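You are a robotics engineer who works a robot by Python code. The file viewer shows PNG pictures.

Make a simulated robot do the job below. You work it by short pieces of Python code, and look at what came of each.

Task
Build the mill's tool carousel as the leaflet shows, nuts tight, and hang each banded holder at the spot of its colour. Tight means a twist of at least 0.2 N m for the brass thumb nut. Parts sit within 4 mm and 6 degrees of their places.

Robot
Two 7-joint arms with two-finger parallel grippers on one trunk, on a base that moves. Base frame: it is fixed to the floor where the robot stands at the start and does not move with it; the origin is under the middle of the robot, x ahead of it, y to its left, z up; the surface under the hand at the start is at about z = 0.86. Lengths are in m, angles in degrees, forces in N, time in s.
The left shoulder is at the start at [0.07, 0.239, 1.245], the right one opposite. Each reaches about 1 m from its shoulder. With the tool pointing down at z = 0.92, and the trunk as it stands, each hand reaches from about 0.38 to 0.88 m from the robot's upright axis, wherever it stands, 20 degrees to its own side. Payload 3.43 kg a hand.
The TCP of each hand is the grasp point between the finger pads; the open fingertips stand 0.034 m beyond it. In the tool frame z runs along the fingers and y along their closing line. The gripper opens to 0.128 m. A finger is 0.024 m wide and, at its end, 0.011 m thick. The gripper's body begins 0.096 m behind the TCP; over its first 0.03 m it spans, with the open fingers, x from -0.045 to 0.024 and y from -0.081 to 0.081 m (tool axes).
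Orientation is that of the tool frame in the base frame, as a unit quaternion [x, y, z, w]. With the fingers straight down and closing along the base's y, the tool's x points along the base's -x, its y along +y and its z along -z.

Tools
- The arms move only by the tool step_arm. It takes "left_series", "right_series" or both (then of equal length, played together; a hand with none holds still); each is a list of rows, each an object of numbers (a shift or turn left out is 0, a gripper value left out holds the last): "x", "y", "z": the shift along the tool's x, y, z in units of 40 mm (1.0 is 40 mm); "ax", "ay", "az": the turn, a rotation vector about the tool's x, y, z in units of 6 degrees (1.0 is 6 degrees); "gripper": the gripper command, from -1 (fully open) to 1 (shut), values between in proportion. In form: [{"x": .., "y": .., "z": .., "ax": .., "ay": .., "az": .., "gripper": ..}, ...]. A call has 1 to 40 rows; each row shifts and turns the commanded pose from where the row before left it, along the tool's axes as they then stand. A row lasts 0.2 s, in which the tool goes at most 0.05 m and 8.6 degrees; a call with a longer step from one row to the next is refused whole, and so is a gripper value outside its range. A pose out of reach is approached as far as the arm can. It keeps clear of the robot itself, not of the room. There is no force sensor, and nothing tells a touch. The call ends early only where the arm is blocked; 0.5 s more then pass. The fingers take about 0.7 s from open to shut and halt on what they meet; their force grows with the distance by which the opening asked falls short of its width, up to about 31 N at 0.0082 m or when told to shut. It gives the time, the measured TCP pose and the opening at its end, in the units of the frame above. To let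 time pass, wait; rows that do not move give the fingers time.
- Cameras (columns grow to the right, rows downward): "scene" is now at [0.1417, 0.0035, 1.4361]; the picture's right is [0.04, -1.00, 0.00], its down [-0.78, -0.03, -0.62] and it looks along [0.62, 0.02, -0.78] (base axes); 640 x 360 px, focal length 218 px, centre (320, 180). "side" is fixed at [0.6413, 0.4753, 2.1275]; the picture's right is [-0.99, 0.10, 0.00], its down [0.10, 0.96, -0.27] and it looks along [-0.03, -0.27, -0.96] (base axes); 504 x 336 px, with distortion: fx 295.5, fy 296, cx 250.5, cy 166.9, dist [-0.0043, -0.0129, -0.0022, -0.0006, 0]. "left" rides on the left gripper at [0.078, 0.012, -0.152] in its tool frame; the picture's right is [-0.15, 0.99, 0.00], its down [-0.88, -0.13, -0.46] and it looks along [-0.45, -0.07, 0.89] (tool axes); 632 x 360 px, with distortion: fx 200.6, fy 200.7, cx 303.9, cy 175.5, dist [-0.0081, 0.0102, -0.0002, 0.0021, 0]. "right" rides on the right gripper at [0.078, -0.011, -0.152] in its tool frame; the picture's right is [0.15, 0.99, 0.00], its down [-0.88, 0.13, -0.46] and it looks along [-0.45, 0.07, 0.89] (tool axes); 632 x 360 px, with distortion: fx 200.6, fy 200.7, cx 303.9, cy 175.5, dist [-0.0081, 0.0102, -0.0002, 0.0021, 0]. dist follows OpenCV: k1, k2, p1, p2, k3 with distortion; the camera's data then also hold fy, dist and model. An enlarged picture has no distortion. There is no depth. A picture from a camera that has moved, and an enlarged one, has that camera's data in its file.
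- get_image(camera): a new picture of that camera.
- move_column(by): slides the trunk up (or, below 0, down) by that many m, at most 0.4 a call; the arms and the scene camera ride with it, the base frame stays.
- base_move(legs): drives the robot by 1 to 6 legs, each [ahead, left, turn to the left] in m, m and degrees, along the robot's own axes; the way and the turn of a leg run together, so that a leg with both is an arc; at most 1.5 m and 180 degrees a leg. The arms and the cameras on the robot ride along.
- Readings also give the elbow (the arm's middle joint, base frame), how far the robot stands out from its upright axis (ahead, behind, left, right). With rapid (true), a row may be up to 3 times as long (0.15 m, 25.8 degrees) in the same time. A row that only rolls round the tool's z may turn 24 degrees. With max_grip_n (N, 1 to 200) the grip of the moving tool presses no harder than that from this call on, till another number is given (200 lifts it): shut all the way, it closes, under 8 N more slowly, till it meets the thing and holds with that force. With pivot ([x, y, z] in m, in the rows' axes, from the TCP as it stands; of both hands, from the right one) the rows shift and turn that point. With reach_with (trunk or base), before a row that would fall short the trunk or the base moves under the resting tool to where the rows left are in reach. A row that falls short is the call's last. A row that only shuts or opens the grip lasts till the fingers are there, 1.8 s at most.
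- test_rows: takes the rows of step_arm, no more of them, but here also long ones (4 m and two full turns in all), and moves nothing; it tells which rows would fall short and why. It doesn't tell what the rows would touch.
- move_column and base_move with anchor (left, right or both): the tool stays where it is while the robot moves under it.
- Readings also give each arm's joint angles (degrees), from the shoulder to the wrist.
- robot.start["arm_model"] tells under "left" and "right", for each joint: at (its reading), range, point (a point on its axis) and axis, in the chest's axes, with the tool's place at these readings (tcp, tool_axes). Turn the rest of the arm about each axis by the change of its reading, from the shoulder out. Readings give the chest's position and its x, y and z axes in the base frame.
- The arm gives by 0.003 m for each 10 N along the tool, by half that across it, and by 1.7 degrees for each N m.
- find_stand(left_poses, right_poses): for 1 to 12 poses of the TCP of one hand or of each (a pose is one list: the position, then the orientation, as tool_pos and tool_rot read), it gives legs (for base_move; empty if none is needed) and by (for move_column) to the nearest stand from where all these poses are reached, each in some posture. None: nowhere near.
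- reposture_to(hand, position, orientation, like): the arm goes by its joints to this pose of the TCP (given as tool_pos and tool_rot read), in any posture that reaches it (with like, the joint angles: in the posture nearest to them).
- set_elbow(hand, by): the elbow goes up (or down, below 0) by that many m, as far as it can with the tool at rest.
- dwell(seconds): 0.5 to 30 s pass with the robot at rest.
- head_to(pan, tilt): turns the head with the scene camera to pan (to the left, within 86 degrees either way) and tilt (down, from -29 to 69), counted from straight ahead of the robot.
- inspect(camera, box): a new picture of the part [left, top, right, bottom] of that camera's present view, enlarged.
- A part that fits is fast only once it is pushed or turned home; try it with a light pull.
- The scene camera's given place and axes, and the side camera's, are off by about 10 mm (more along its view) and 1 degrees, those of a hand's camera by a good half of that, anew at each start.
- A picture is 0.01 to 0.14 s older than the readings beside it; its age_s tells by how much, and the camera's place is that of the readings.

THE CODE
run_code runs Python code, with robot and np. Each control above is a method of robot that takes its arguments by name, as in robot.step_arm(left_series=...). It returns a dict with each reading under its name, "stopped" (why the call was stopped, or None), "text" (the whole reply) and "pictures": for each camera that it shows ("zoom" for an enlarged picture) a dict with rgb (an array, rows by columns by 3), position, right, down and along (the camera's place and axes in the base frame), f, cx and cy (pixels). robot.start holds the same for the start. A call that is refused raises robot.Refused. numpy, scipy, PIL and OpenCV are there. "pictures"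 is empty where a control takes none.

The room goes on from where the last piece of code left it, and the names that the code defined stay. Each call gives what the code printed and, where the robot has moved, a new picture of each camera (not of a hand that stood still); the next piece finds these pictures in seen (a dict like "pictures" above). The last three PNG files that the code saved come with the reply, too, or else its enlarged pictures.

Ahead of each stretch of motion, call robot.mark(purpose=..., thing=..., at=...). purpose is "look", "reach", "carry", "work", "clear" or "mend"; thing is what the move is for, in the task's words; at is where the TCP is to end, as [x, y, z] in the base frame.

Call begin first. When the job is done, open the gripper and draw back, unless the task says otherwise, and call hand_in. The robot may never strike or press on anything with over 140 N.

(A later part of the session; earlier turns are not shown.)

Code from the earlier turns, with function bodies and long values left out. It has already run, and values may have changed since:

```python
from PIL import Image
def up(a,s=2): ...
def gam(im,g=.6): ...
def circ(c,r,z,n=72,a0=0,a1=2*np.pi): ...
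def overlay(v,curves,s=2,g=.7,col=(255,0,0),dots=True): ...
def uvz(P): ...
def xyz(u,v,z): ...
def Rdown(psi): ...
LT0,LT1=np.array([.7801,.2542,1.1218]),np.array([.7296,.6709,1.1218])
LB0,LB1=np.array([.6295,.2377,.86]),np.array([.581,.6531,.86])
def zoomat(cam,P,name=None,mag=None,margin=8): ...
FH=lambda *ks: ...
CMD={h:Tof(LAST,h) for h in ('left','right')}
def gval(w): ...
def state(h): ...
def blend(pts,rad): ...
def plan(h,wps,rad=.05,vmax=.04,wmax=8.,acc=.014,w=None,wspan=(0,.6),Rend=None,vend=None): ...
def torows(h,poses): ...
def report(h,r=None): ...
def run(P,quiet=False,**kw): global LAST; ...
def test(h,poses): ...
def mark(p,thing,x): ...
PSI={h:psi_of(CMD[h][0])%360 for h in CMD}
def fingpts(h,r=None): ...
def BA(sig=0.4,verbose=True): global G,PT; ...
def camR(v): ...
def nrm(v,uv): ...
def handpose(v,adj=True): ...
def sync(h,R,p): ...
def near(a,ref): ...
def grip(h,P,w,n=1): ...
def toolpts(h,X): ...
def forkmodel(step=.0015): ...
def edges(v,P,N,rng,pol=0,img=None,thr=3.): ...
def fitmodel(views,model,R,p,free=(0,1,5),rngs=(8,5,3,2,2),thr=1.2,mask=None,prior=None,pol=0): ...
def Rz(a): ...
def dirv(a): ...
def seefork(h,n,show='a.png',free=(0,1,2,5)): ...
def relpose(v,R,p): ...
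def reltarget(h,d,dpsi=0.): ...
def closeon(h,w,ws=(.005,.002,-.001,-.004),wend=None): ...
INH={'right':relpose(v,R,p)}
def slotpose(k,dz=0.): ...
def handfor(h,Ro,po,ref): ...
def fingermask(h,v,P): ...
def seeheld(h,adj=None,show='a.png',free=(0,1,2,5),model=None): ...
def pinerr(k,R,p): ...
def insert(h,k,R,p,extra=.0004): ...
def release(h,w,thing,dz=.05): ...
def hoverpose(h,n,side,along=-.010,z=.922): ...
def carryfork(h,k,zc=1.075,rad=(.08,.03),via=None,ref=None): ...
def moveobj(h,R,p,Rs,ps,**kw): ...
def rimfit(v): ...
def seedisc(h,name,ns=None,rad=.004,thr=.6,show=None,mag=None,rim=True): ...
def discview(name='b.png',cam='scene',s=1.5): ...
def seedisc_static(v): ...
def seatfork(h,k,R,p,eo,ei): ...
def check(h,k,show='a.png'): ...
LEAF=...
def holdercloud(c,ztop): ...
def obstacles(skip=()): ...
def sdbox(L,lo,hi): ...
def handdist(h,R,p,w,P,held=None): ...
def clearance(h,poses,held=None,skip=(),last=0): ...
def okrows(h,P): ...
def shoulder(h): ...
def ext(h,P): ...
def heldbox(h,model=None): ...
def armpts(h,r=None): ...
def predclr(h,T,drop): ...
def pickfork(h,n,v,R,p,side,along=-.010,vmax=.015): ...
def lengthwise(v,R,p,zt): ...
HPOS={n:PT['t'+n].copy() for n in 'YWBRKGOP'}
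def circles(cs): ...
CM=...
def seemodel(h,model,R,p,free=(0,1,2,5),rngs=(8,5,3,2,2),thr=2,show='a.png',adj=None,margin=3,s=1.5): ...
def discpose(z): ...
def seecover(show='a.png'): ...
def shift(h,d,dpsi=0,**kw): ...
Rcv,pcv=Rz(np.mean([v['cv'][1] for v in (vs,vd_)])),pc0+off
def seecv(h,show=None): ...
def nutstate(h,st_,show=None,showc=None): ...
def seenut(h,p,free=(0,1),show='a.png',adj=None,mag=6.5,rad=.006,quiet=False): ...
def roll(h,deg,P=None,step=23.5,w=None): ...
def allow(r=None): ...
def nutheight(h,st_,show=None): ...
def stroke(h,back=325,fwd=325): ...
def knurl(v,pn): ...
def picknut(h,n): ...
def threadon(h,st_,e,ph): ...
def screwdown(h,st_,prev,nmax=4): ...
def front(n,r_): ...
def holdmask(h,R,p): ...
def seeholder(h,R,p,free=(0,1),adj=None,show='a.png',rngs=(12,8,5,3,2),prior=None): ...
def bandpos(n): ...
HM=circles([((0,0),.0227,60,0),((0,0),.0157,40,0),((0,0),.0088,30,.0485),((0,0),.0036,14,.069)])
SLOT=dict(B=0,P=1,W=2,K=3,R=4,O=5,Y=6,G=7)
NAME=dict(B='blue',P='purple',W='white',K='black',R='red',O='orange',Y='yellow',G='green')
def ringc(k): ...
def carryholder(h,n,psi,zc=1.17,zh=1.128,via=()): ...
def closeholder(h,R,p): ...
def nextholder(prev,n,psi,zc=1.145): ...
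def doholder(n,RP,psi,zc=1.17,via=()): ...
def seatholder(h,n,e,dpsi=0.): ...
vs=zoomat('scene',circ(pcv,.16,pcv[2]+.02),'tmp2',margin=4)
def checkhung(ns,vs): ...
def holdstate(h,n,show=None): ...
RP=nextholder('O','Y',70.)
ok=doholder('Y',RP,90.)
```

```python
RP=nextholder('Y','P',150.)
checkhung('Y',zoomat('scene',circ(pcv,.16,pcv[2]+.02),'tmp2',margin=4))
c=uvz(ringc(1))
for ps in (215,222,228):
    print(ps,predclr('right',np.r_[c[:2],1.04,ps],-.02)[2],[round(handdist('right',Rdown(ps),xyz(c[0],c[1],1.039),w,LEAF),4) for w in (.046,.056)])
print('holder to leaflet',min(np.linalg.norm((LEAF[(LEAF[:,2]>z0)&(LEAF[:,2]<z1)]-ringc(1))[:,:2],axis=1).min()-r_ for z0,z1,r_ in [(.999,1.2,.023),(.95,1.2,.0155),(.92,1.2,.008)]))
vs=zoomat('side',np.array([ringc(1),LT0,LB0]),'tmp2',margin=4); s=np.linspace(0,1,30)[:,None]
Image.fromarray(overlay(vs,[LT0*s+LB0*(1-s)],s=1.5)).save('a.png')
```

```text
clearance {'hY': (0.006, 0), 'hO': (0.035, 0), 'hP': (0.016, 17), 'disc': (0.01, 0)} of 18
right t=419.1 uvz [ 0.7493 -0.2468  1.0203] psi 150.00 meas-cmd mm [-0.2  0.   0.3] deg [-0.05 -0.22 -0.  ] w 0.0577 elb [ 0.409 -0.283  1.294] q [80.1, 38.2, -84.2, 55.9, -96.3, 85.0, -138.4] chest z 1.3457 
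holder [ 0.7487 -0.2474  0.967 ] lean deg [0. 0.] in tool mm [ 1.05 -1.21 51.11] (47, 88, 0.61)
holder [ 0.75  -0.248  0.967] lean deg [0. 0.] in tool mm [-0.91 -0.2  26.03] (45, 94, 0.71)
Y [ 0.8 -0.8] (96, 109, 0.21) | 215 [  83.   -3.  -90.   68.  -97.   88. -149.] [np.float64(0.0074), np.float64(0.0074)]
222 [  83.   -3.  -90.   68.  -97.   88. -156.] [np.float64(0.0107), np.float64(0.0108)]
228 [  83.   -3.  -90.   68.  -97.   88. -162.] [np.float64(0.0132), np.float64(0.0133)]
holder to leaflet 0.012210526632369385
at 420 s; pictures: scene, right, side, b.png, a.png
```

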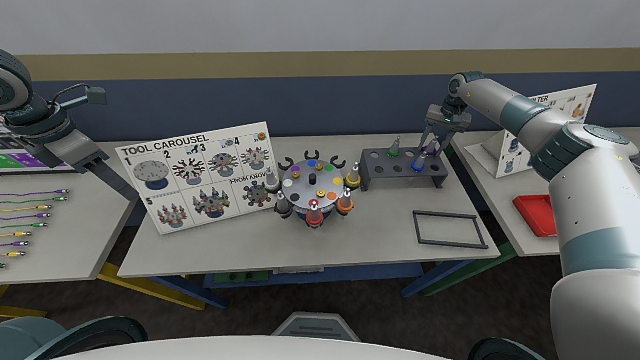

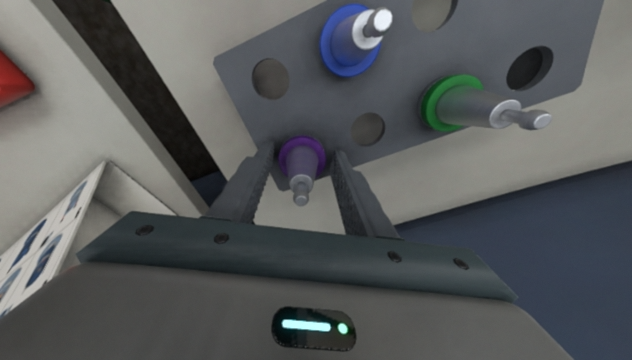

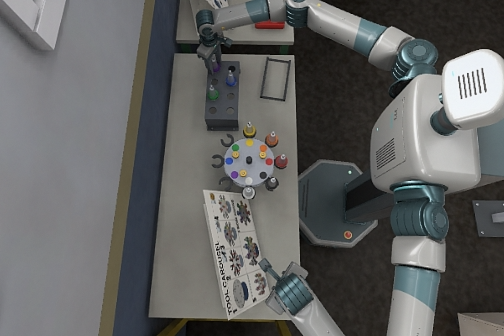

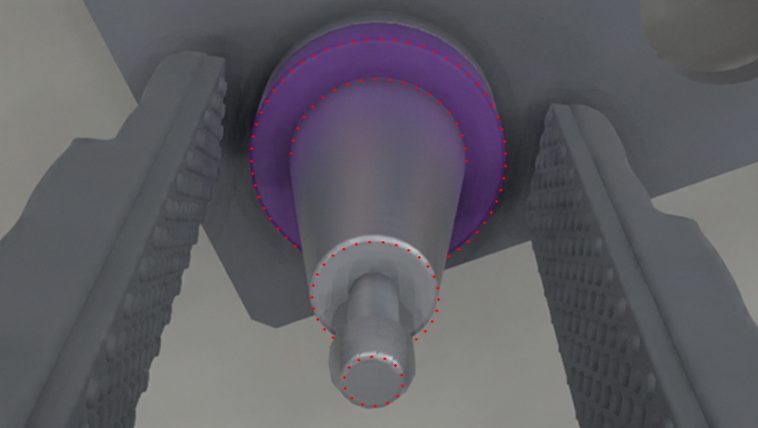

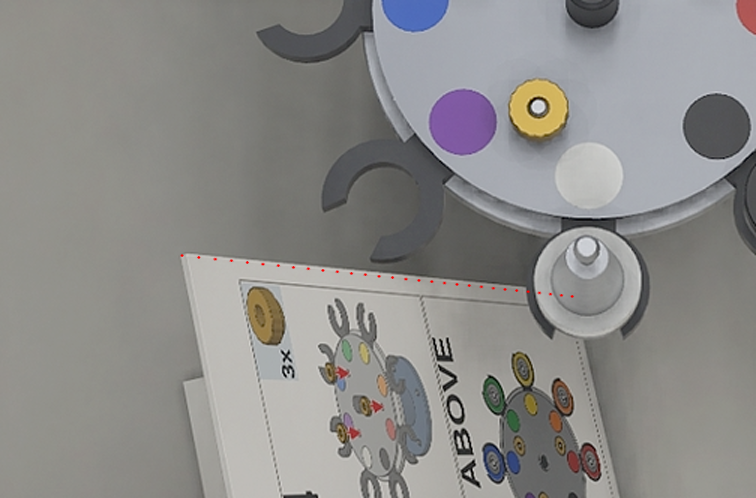

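```python
ok=doholder('P',RP,226.); print(ok)
```

```text
width 0.0451
holder [ 0.75  -0.247  0.967] lean deg [0.01 0.06] in tool mm [-1.3   0.02 25.5 ] (55, 88, 0.6)
clearance {'leaf': (0.014, 22), 'hG': (0.019, 6)} of 23
right t=428.5 uvz [0.6748 0.2962 1.0913] psi -133.91 meas-cmd mm [-1.3 -0.2  1.3] deg [0.05 0.15 0.09] w 0.045 elb [ 0.512 -0.006  1.323] q [86.8, -1.8, -86.9, 71.8, -93.9, 91.7, -158.6] chest z 1.3427 
hand by cover [0.6758 0.2957 1.0918] psi -133.9 tilt [-0.24  0.3 ] (185, 211, 0.19) adj [0.18 0.01 0.02] [-0.5 -1.2 -0.2]
holder [0.6763 0.2964 1.0663] lean deg [ 0.15 -0.66] in tool mm [-0.82 -0.09 25.5 ] (59, 90, 0.49)
   to seat mm [  0.79   0.47 -50.41] hand-cmd z 1.8
hand by cover [0.676  0.2961 1.042 ] psi -133.9 tilt [-0.07  0.17] (165, 189, 0.21) adj [ 0.22 -0.04 -0.04] [-0.5 -1.2  0.1]
holder [0.6767 0.2968 1.0165] lean deg [-0.44 -0.81] in tool mm [-0.91 -0.1  25.51] (62, 89, 0.42)
   to seat mm [ 0.02 -0.04 -0.64] hand-cmd z 2.9
True
at 431 s; pictures: scene, right, side, a.png, b.png
```

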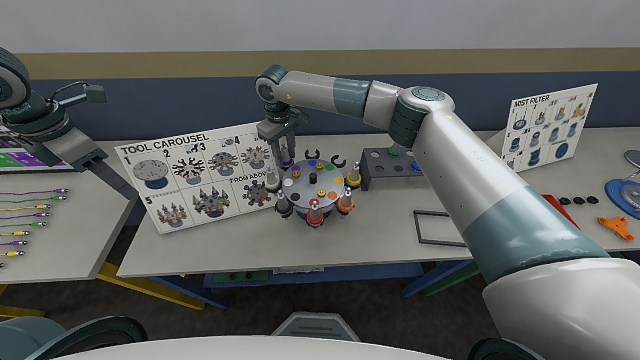

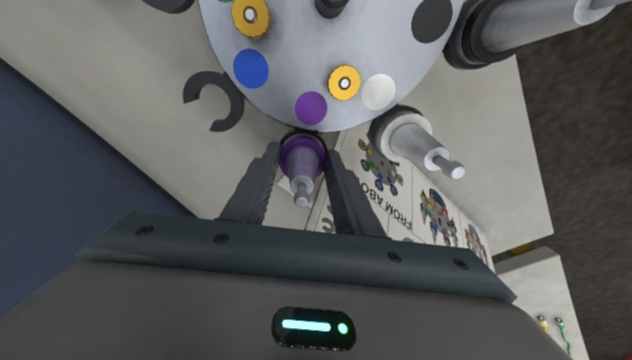

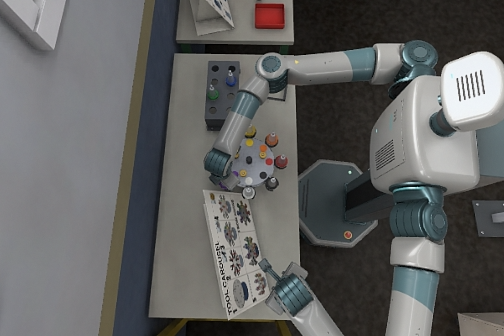

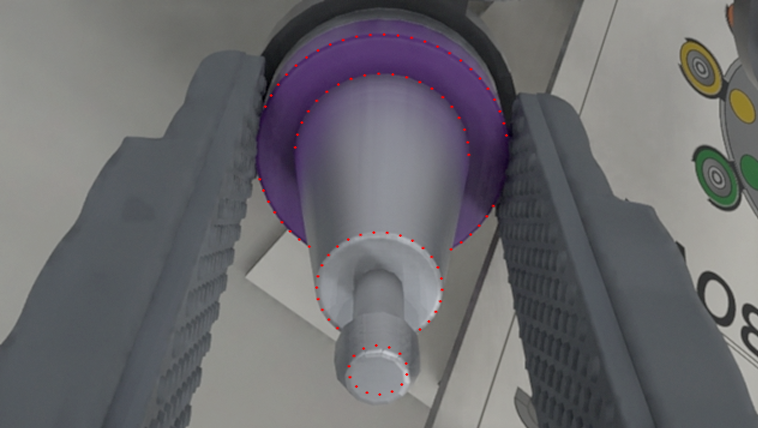

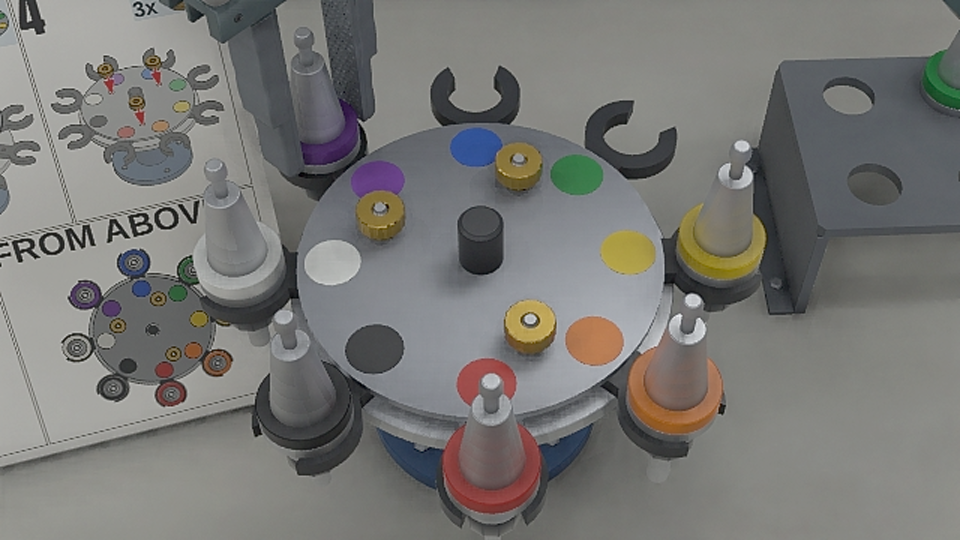

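```python
print(state('right'), PSI, CMD)
print(SLOT, NAME, HPOS)
```

```text
(array([0.6768, 0.2967, 1.0391]), np.float64(-134.0)) {'left': np.float64(-35.0), 'right': np.float64(226.0)} {'left': (array([[ 0.7422, -0.6702,  0.    ],
       [-0.6702, -0.7422,  0.    ],
       [ 0.    ,  0.    , -1.    ]]), array([0.5553, 0.5759, 1.17  ])), 'right': (array([[-0.7781, -0.6282,  0.    ],
       [-0.6282,  0.7781,  0.    ],
       [ 0.    ,  0.    , -1.    ]]), array([0.7082, 0.211 , 1.0391]))}
{'B': 0, 'P': 1, 'W': 2, 'K': 3, 'R': 4, 'O': 5, 'Y': 6, 'G': 7} {'B': 'blue', 'P': 'purple', 'W': 'white', 'K': 'black', 'R': 'red', 'O': 'orange', 'Y': 'yellow', 'G': 'green'} {'Y': array([0.5924, 0.0066, 1.0837]), 'W': array([0.6232, 0.2597, 1.0837]), 'B': array([ 0.6467, -0.2593,  1.036 ]), 'R': array([0.4817, 0.1491, 1.0837]), 'K': array([0.5289, 0.2335, 1.0837]), 'G': array([ 0.7311, -0.199 ,  1.036 ]), 'O': array([0.5075, 0.054 , 1.0837]), 'P': array([ 0.7134, -0.3374,  1.036 ])}
at 431 s; pictures: none, as the robot has not moved
```

```python
RP=nextholder('P','B',170.)
print(RP is not None)
checkhung('P',zoomat('scene',circ(pcv,.16,pcv[2]+.02),'tmp2',margin=4))
```

```text
clearance {'leaf': (0.015, 0), 'hW': (0.034, 0), 'hB': (0.016, 20), 'hP': (0.007, 0), 'disc': (0.011, 0)} of 21
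right t=436.6 uvz [ 0.6738 -0.1776  1.0225] psi 169.95 meas-cmd mm [ 0.1 -0.   2.5] deg [ 0.13  0.46 -0.05] w 0.0582 elb [ 0.367 -0.324  1.29 ] q [79.6, 46.1, -85.9, 83.4, -96.6, 85.8, -138.6] chest z 1.3443 
holder [ 0.6718 -0.1773  0.967 ] lean deg [0. 0.] in tool mm [ 0.95 -0.15 55.26] (46, 86, 0.64)
holder [ 0.6731 -0.1773  0.967 ] lean deg [0. 0.] in tool mm [-1.14 -0.34 23.16] (45, 89, 0.67)
True
P [0.5 0. ] (91, 109, 0.36) |
at 438 s; pictures: scene, right, side, b.png
```

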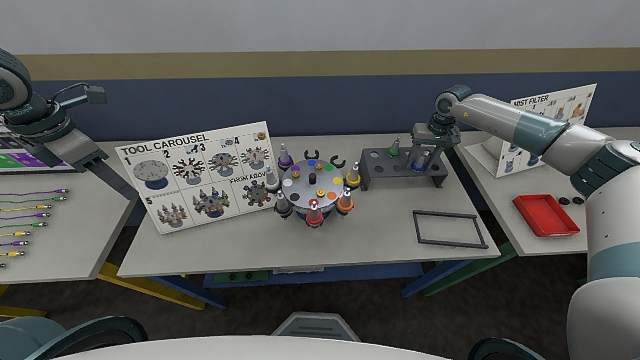

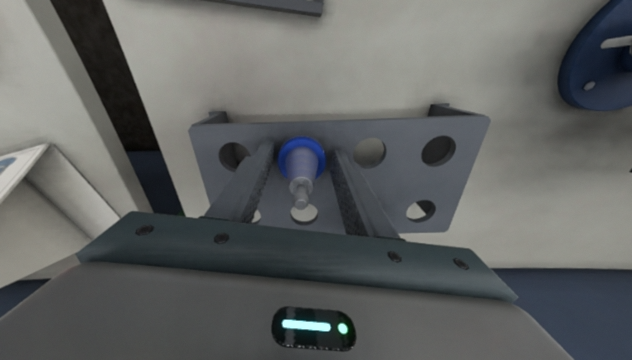

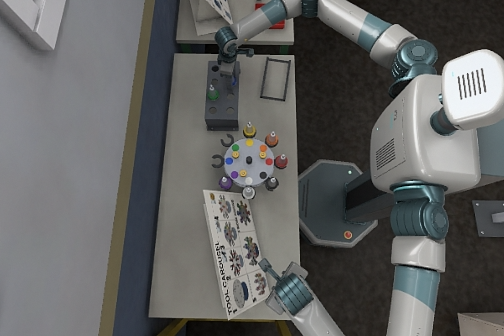

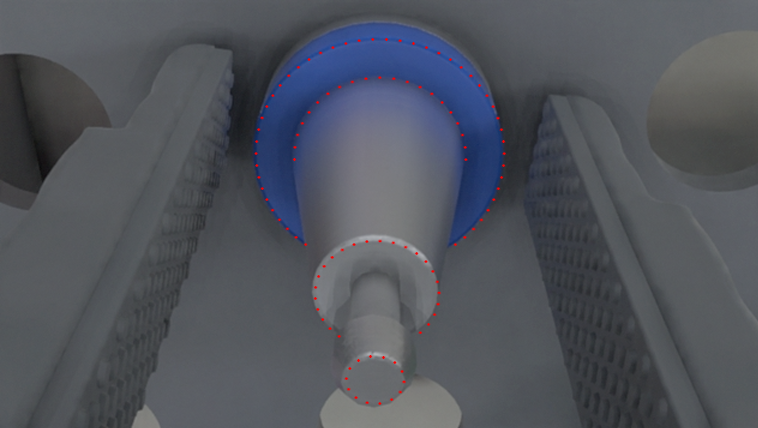

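```python
ok=doholder('B',RP,180.)
print(ok)
```

```text
width 0.0452
holder [ 0.6729 -0.1761  0.967 ] lean deg [0.29 0.01] in tool mm [-0.74 -0.03 23.07] (53, 85, 0.54)
clearance {} of 18
right t=444.9 uvz [0.7137 0.2067 1.0888] psi 179.97 meas-cmd mm [-0.1 -0.1 -1.2] deg [-0.12  0.11 -0.03] w 0.0452 elb [ 0.51  -0.064  1.32 ] q [87.0, 6.4, -87.3, 71.6, -93.7, 91.2, -120.7] chest z 1.3424 
hand by cover [0.714  0.2066 1.0888] psi 179.9 tilt [-0.1  -0.19] (184, 214, 0.22) adj [-0.04 -0.04  0.04] [ 0.3  1.1 -0.3]
holder [0.7147 0.2064 1.0658] lean deg [ 0.3  -0.03] in tool mm [-0.74 -0.12 23.07] (65, 86, 0.41)
   to seat mm [ -0.01   0.3  -49.91] hand-cmd z -1.2
hand by cover [0.7135 0.2068 1.0399] psi 179.9 tilt [-0.07 -0.13] (165, 191, 0.23) adj [-0.04 -0.03 -0.11] [ 0.1 -1.1  0.9]
holder [0.7144 0.2067 1.0168] lean deg [ 0.09 -0.09] in tool mm [-0.96 -0.12 23.07] (51, 84, 0.41)
   to seat mm [ 0.13 -0.03 -0.97] hand-cmd z 0.3
True
at 447 s; pictures: scene, right, side, a.png, b.png
```

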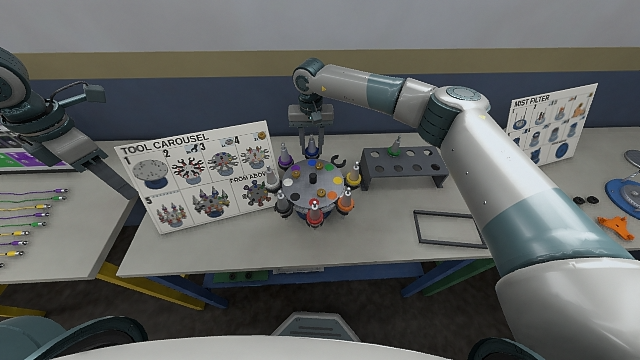

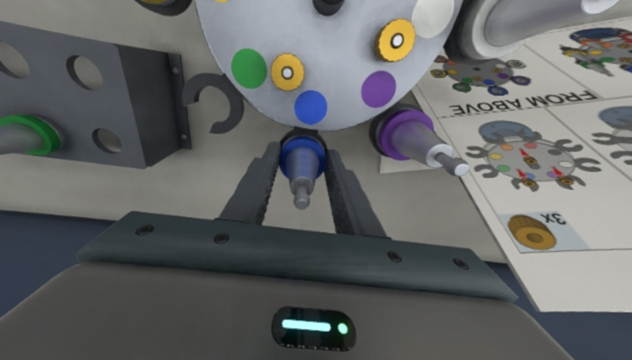

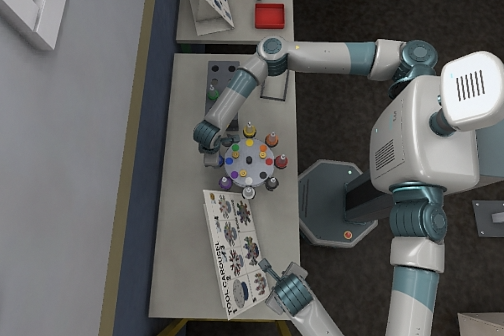

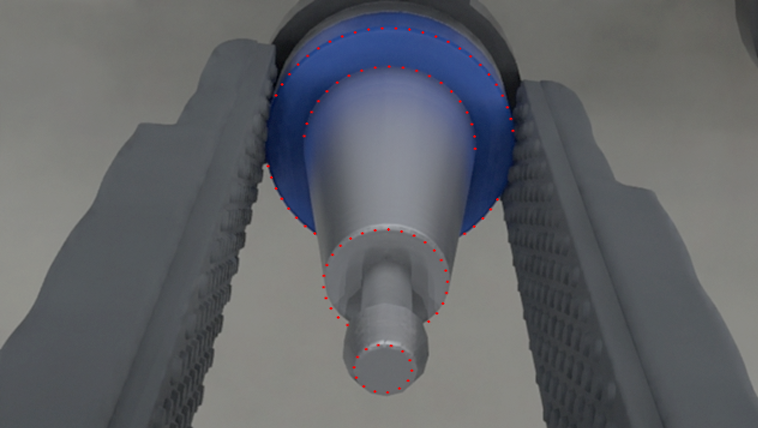

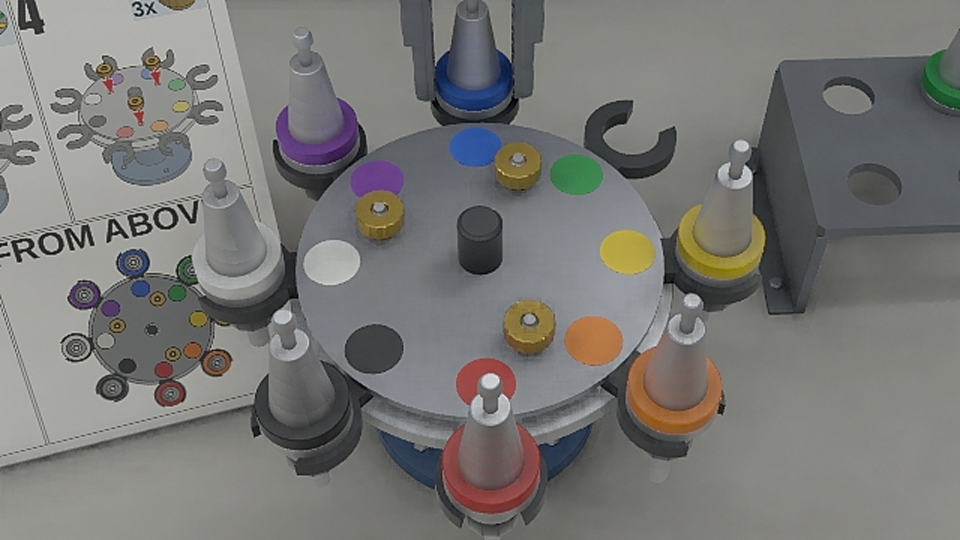

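```python
RP=nextholder('B','G',135.)
print(RP is not None)
checkhung('B',zoomat('scene',circ(pcv,.16,pcv[2]+.02),'tmp2',margin=4))
```

```text
clearance {'hB': (0.007, 0), 'hG': (0.016, 16), 'hP': (0.034, 0), 'disc': (0.011, 0)} of 17
right t=452.2 uvz [ 0.7498 -0.1076  1.0201] psi 134.87 meas-cmd mm [-0.3 -0.3  0.1] deg [ 0.03 -0.25 -0.12] w 0.0581 elb [ 0.439 -0.247  1.287] q [81.3, 32.0, -87.0, 67.4, -96.3, 85.4, -105.3] chest z 1.3433 
holder [ 0.7492 -0.1073  0.967 ] lean deg [0. 0.] in tool mm [ 0.73 -1.19 51.86] (58, 89, 0.35)
holder [ 0.7499 -0.1073  0.967 ] lean deg [0. 0.] in tool mm [ 0.17  1.41 24.9 ] (45, 95, 0.79)
True
B [ 0.5 -0.1] (62, 87, 0.4) |
at 454 s; pictures: scene, right, side, b.png
```

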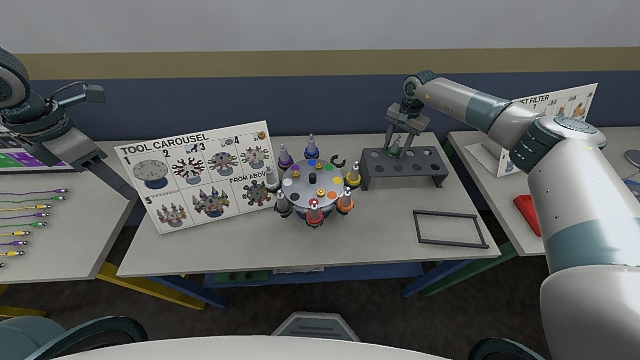

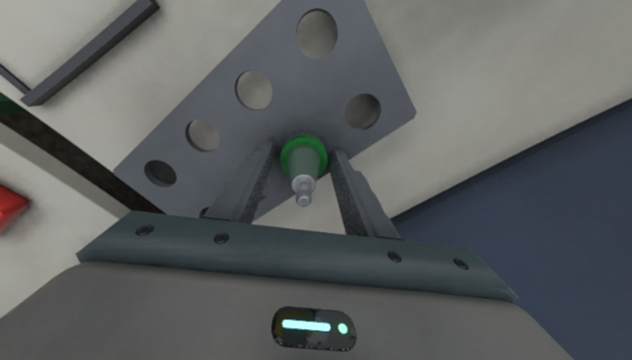

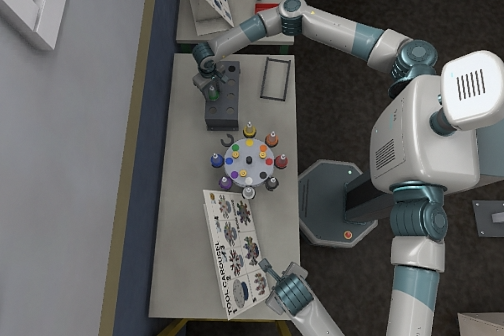

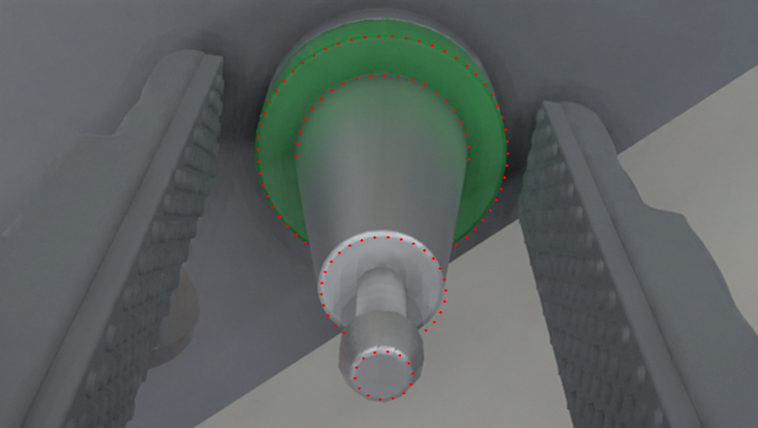

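```python
ok=doholder('G',RP,135.)
print(ok)
```

```text
width 0.0456
holder [ 0.7485 -0.1081  0.967 ] lean deg [-0.23  0.03] in tool mm [-0.33  0.08 25.26] (49, 89, 0.61)
clearance {} of 14
right t=459.3 uvz [0.676  0.1175 1.0912] psi 135.03 meas-cmd mm [-0.8  0.3  1.2] deg [-0.07  0.15  0.03] w 0.0456 elb [ 0.48  -0.168  1.317] q [85.9, 19.8, -85.8, 87.6, -94.1, 92.7, -73.2] chest z 1.3426 
hand by cover [0.6752 0.1168 1.0913] psi 134.9 tilt [ 0.28 -0.28] (188, 205, 0.16) adj [-0.06 -0.43 -0.03] [-0.9  0.3  0.9]
holder [0.6752 0.1169 1.066 ] lean deg [-0.19 -0.31] in tool mm [ 0.23  0.08 25.25] (60, 97, 0.55)
   to seat mm [  1.65  -0.01 -50.17] hand-cmd z 1.3
hand by cover [0.6773 0.1167 1.0426] psi 134.9 tilt [ 0.19 -0.48] (160, 174, 0.19) adj [-0.32 -0.23 -0.11] [-0.5  0.6  1.1]
holder [0.6773 0.1167 1.0173] lean deg [ 0.04 -0.02] in tool mm [ 0.28  0.05 25.25] (49, 95, 0.68)
   to seat mm [-0.22  0.38 -1.45] hand-cmd z 3.2
True
at 461 s; pictures: scene, right, side, a.png, b.png
```

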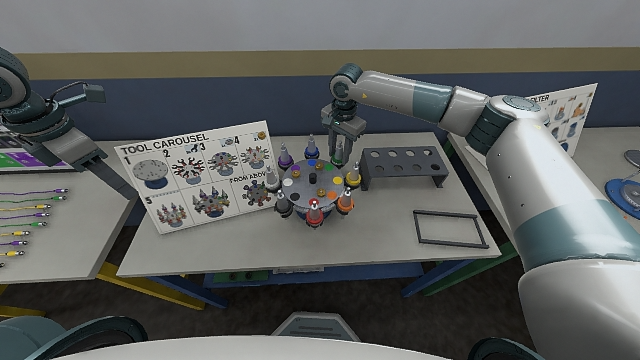

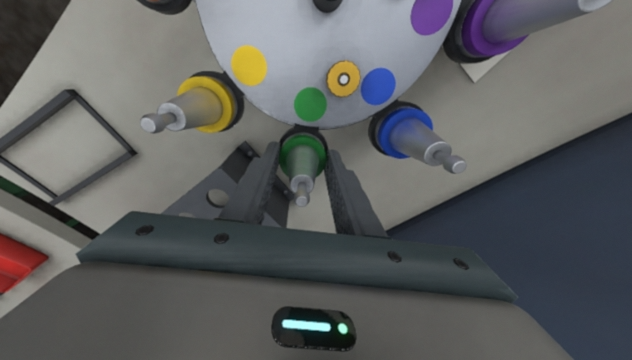

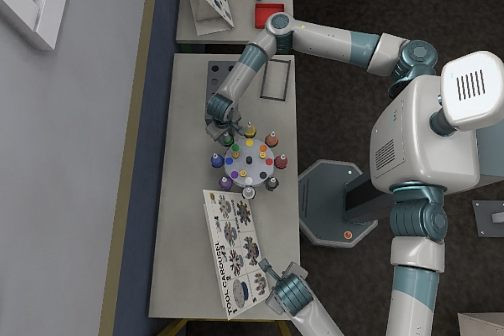

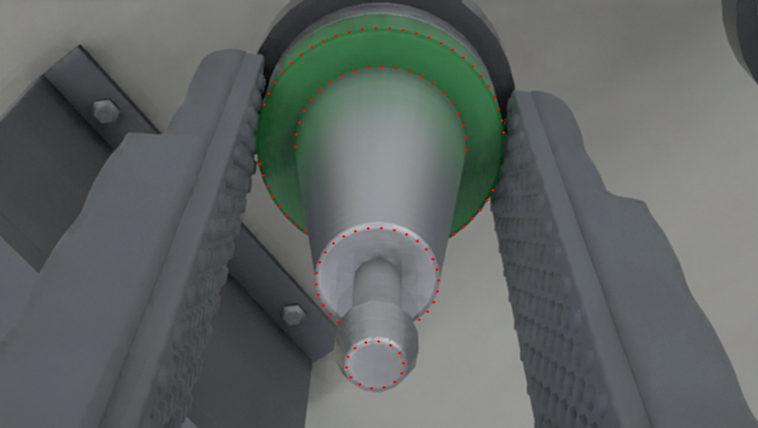

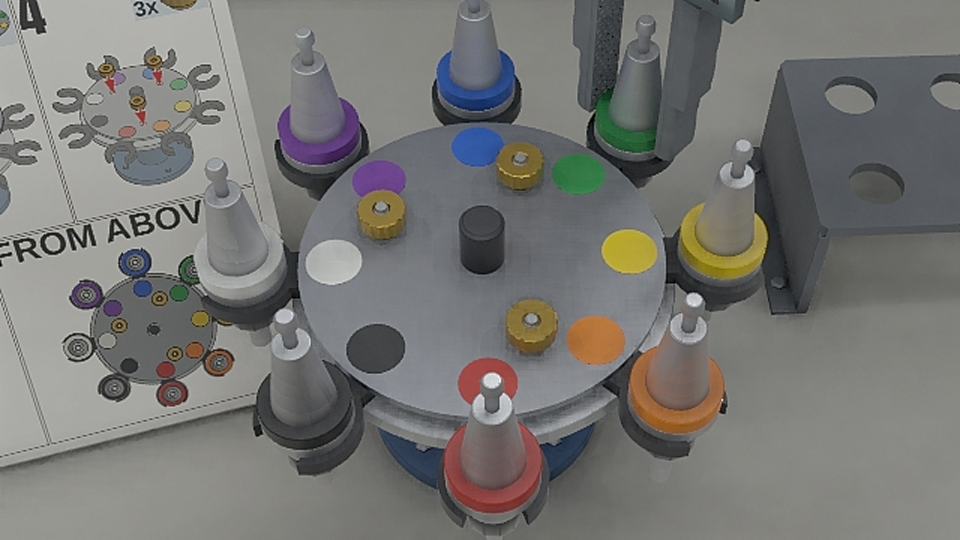

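```python
release('right',.058,'green banded holder'); HPOS['G']=ringc(7)+[0,0,.085]
s0,_=state('right')
P=plan('right',[(s0[0],s0[1],1.16,PSI['right']),(.62,-.10,1.18,PSI['right'])],rad=[.03],w=.10,wspan=(.4,.9))
if okrows('right',P) and clearance('right',P)>.003:
    mark('clear','green banded holder',np.array([.62,-.10,1.18])); run({'right':P})
vs=zoomat('scene',circ(pcv,.16,pcv[2]+.02),'tmp2',margin=4)
checkhung('WKROYPBG',vs)
Image.fromarray(up(gam(vs['rgb'],.65),1.5)).save('a.png')
v2=zoomat('side',circ(pcv,.17,pcv[2]+.02),'tmp3',margin=4)
Image.fromarray(up(gam(v2['rgb'],.75),1.5)).save('b.png')
```

```text
clearance {'hY': (0.036, 0), 'hB': (0.033, 0), 'hG': (0.006, 0), 'disc': (0.01, 0)} of 12
right t=464.7 uvz [ 0.6202 -0.101   1.1833] psi 135.03 meas-cmd mm [ 0.2 -1.   3.3] deg [-0.07  0.15  0.03] w 0.1001 elb [ 0.371 -0.325  1.358] q [92.1, 46.3, -81.0, 100.0, -86.7, 100.0, -86.8] chest z 1.3427 
W [0.5 0.7] (94, 109, 0.27) | K [0.8 0.1] (75, 110, 0.45) | R [-0.3 -0.1] (85, 112, 0.46) | O [-0.2 -0.4] (95, 110, 0.32) | Y [ 0.7 -0.8] (94, 109, 0.22) | P [0.7 0. ] (88, 109, 0.35) | B [0.4 0.3] (59, 89, 0.53) | G [ 1.8 -1.2] (91, 108, 0.41) |
at 465 s; pictures: scene, right, side, a.png, b.png
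```

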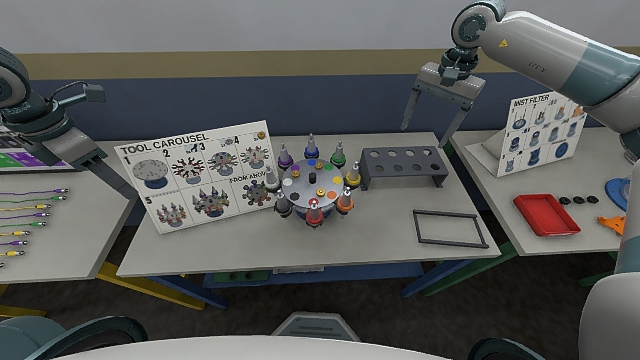

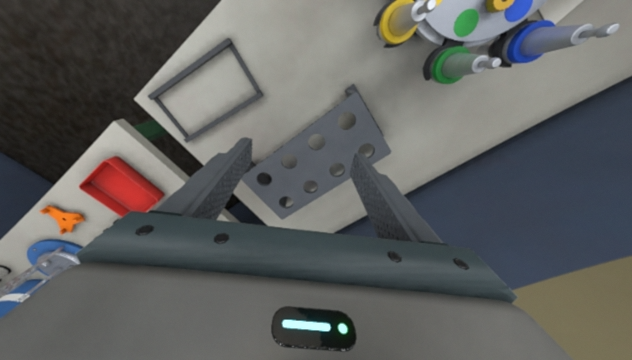

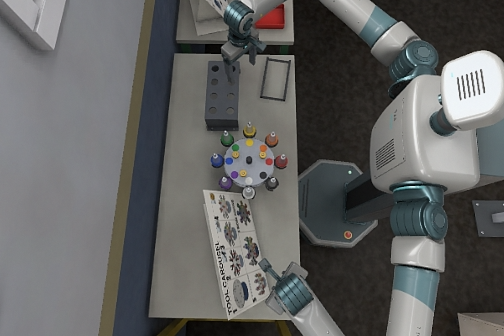

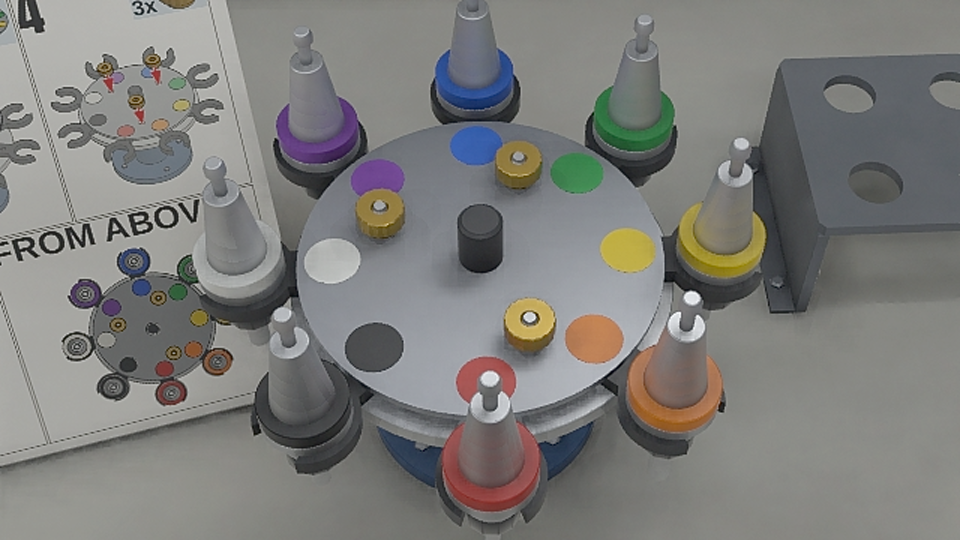

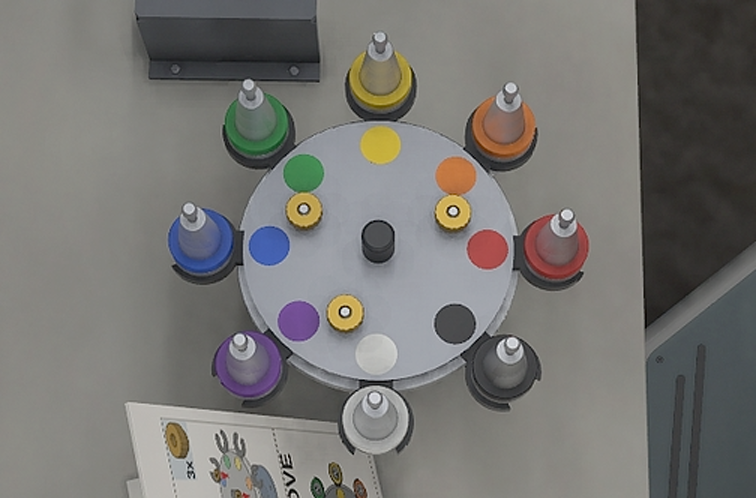

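```python
vs=zoomat('scene',circ(pcv,.17,pcv[2]+.03),'tmp2',margin=8)
v2=zoomat('side',circ(pcv,.17,pcv[2]+.02),'tmp3',margin=4)
for v in (vs,v2):
    R,p,q=fitmodel([v],CM,Rcv,pcv,free=(0,1),rngs=(8,6,4,2),thr=2); v['adj']=np.r_[0,0,0,pcv-p]; print('cover',(uvz(p-pcv)*1e3).round(1),q)
for n in 'BPWKROYG':
    c=ringc(SLOT[n])+[0,0,.016]
    R,p,q=fitmodel([vs,v2],HM,np.eye(3),c,free=(0,1,2,3,4),rngs=(5,3,2),mask=holdmask('none',np.eye(3),c),thr=1.2)
    print(n,(uvz(p-c)*1e3).round(1),'lean',np.degrees(np.arccos(min(1,R[2,2]))).round(1),q)
r=robot.inspect(camera='scene',box=[105,112,290,240])
Image.fromarray(up(r['pictures']['zoom']['rgb'],1.5)).save('a.png')
```

```text
cover [0.3 0.1 0. ] (336, 389, 0.14)
cover [-0.2  0.   0. ] (357, 399, 0.09)
B [ 0.  -0.   0.8] lean 0.5 (175, 233, 0.28)
P [-0.7 -0.2  1. ] lean 0.2 (194, 243, 0.32)
W [0.  0.5 0.6] lean 0.1 (207, 237, 0.24)
K [-0.4 -0.2  1.7] lean 0.5 (186, 241, 0.34)
R [-0.8 -0.3  0.9] lean 0.3 (191, 237, 0.31)
O [-0.7 -0.1  0.6] lean 0.3 (207, 230, 0.23)
Y [ 0.3 -0.5  0.5] lean 0.1 (206, 230, 0.17)
G [ 0.8 -1.1  0.9] lean 0.5 (178, 229, 0.31)
at 465 s; pictures: a.png
```

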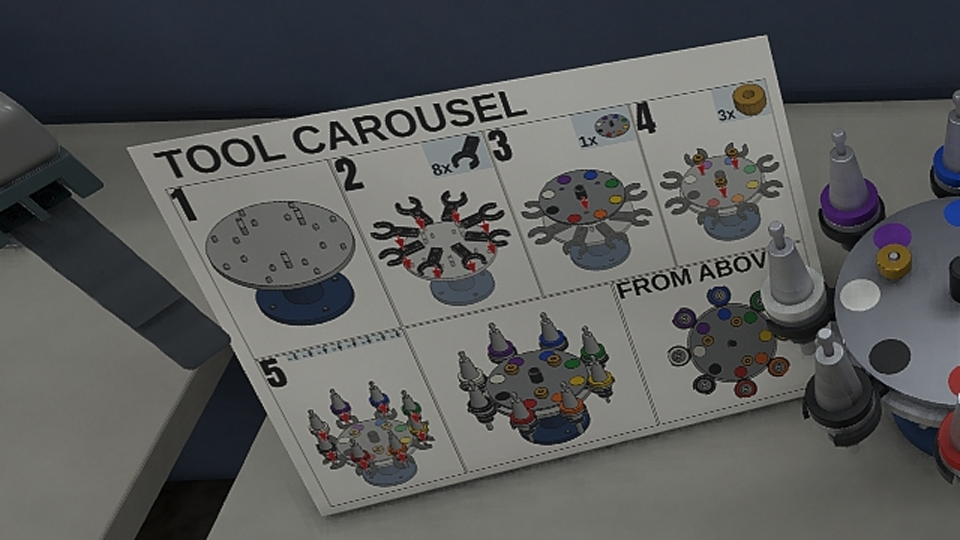

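Request:
hand_in()

```text
Handed in.
```

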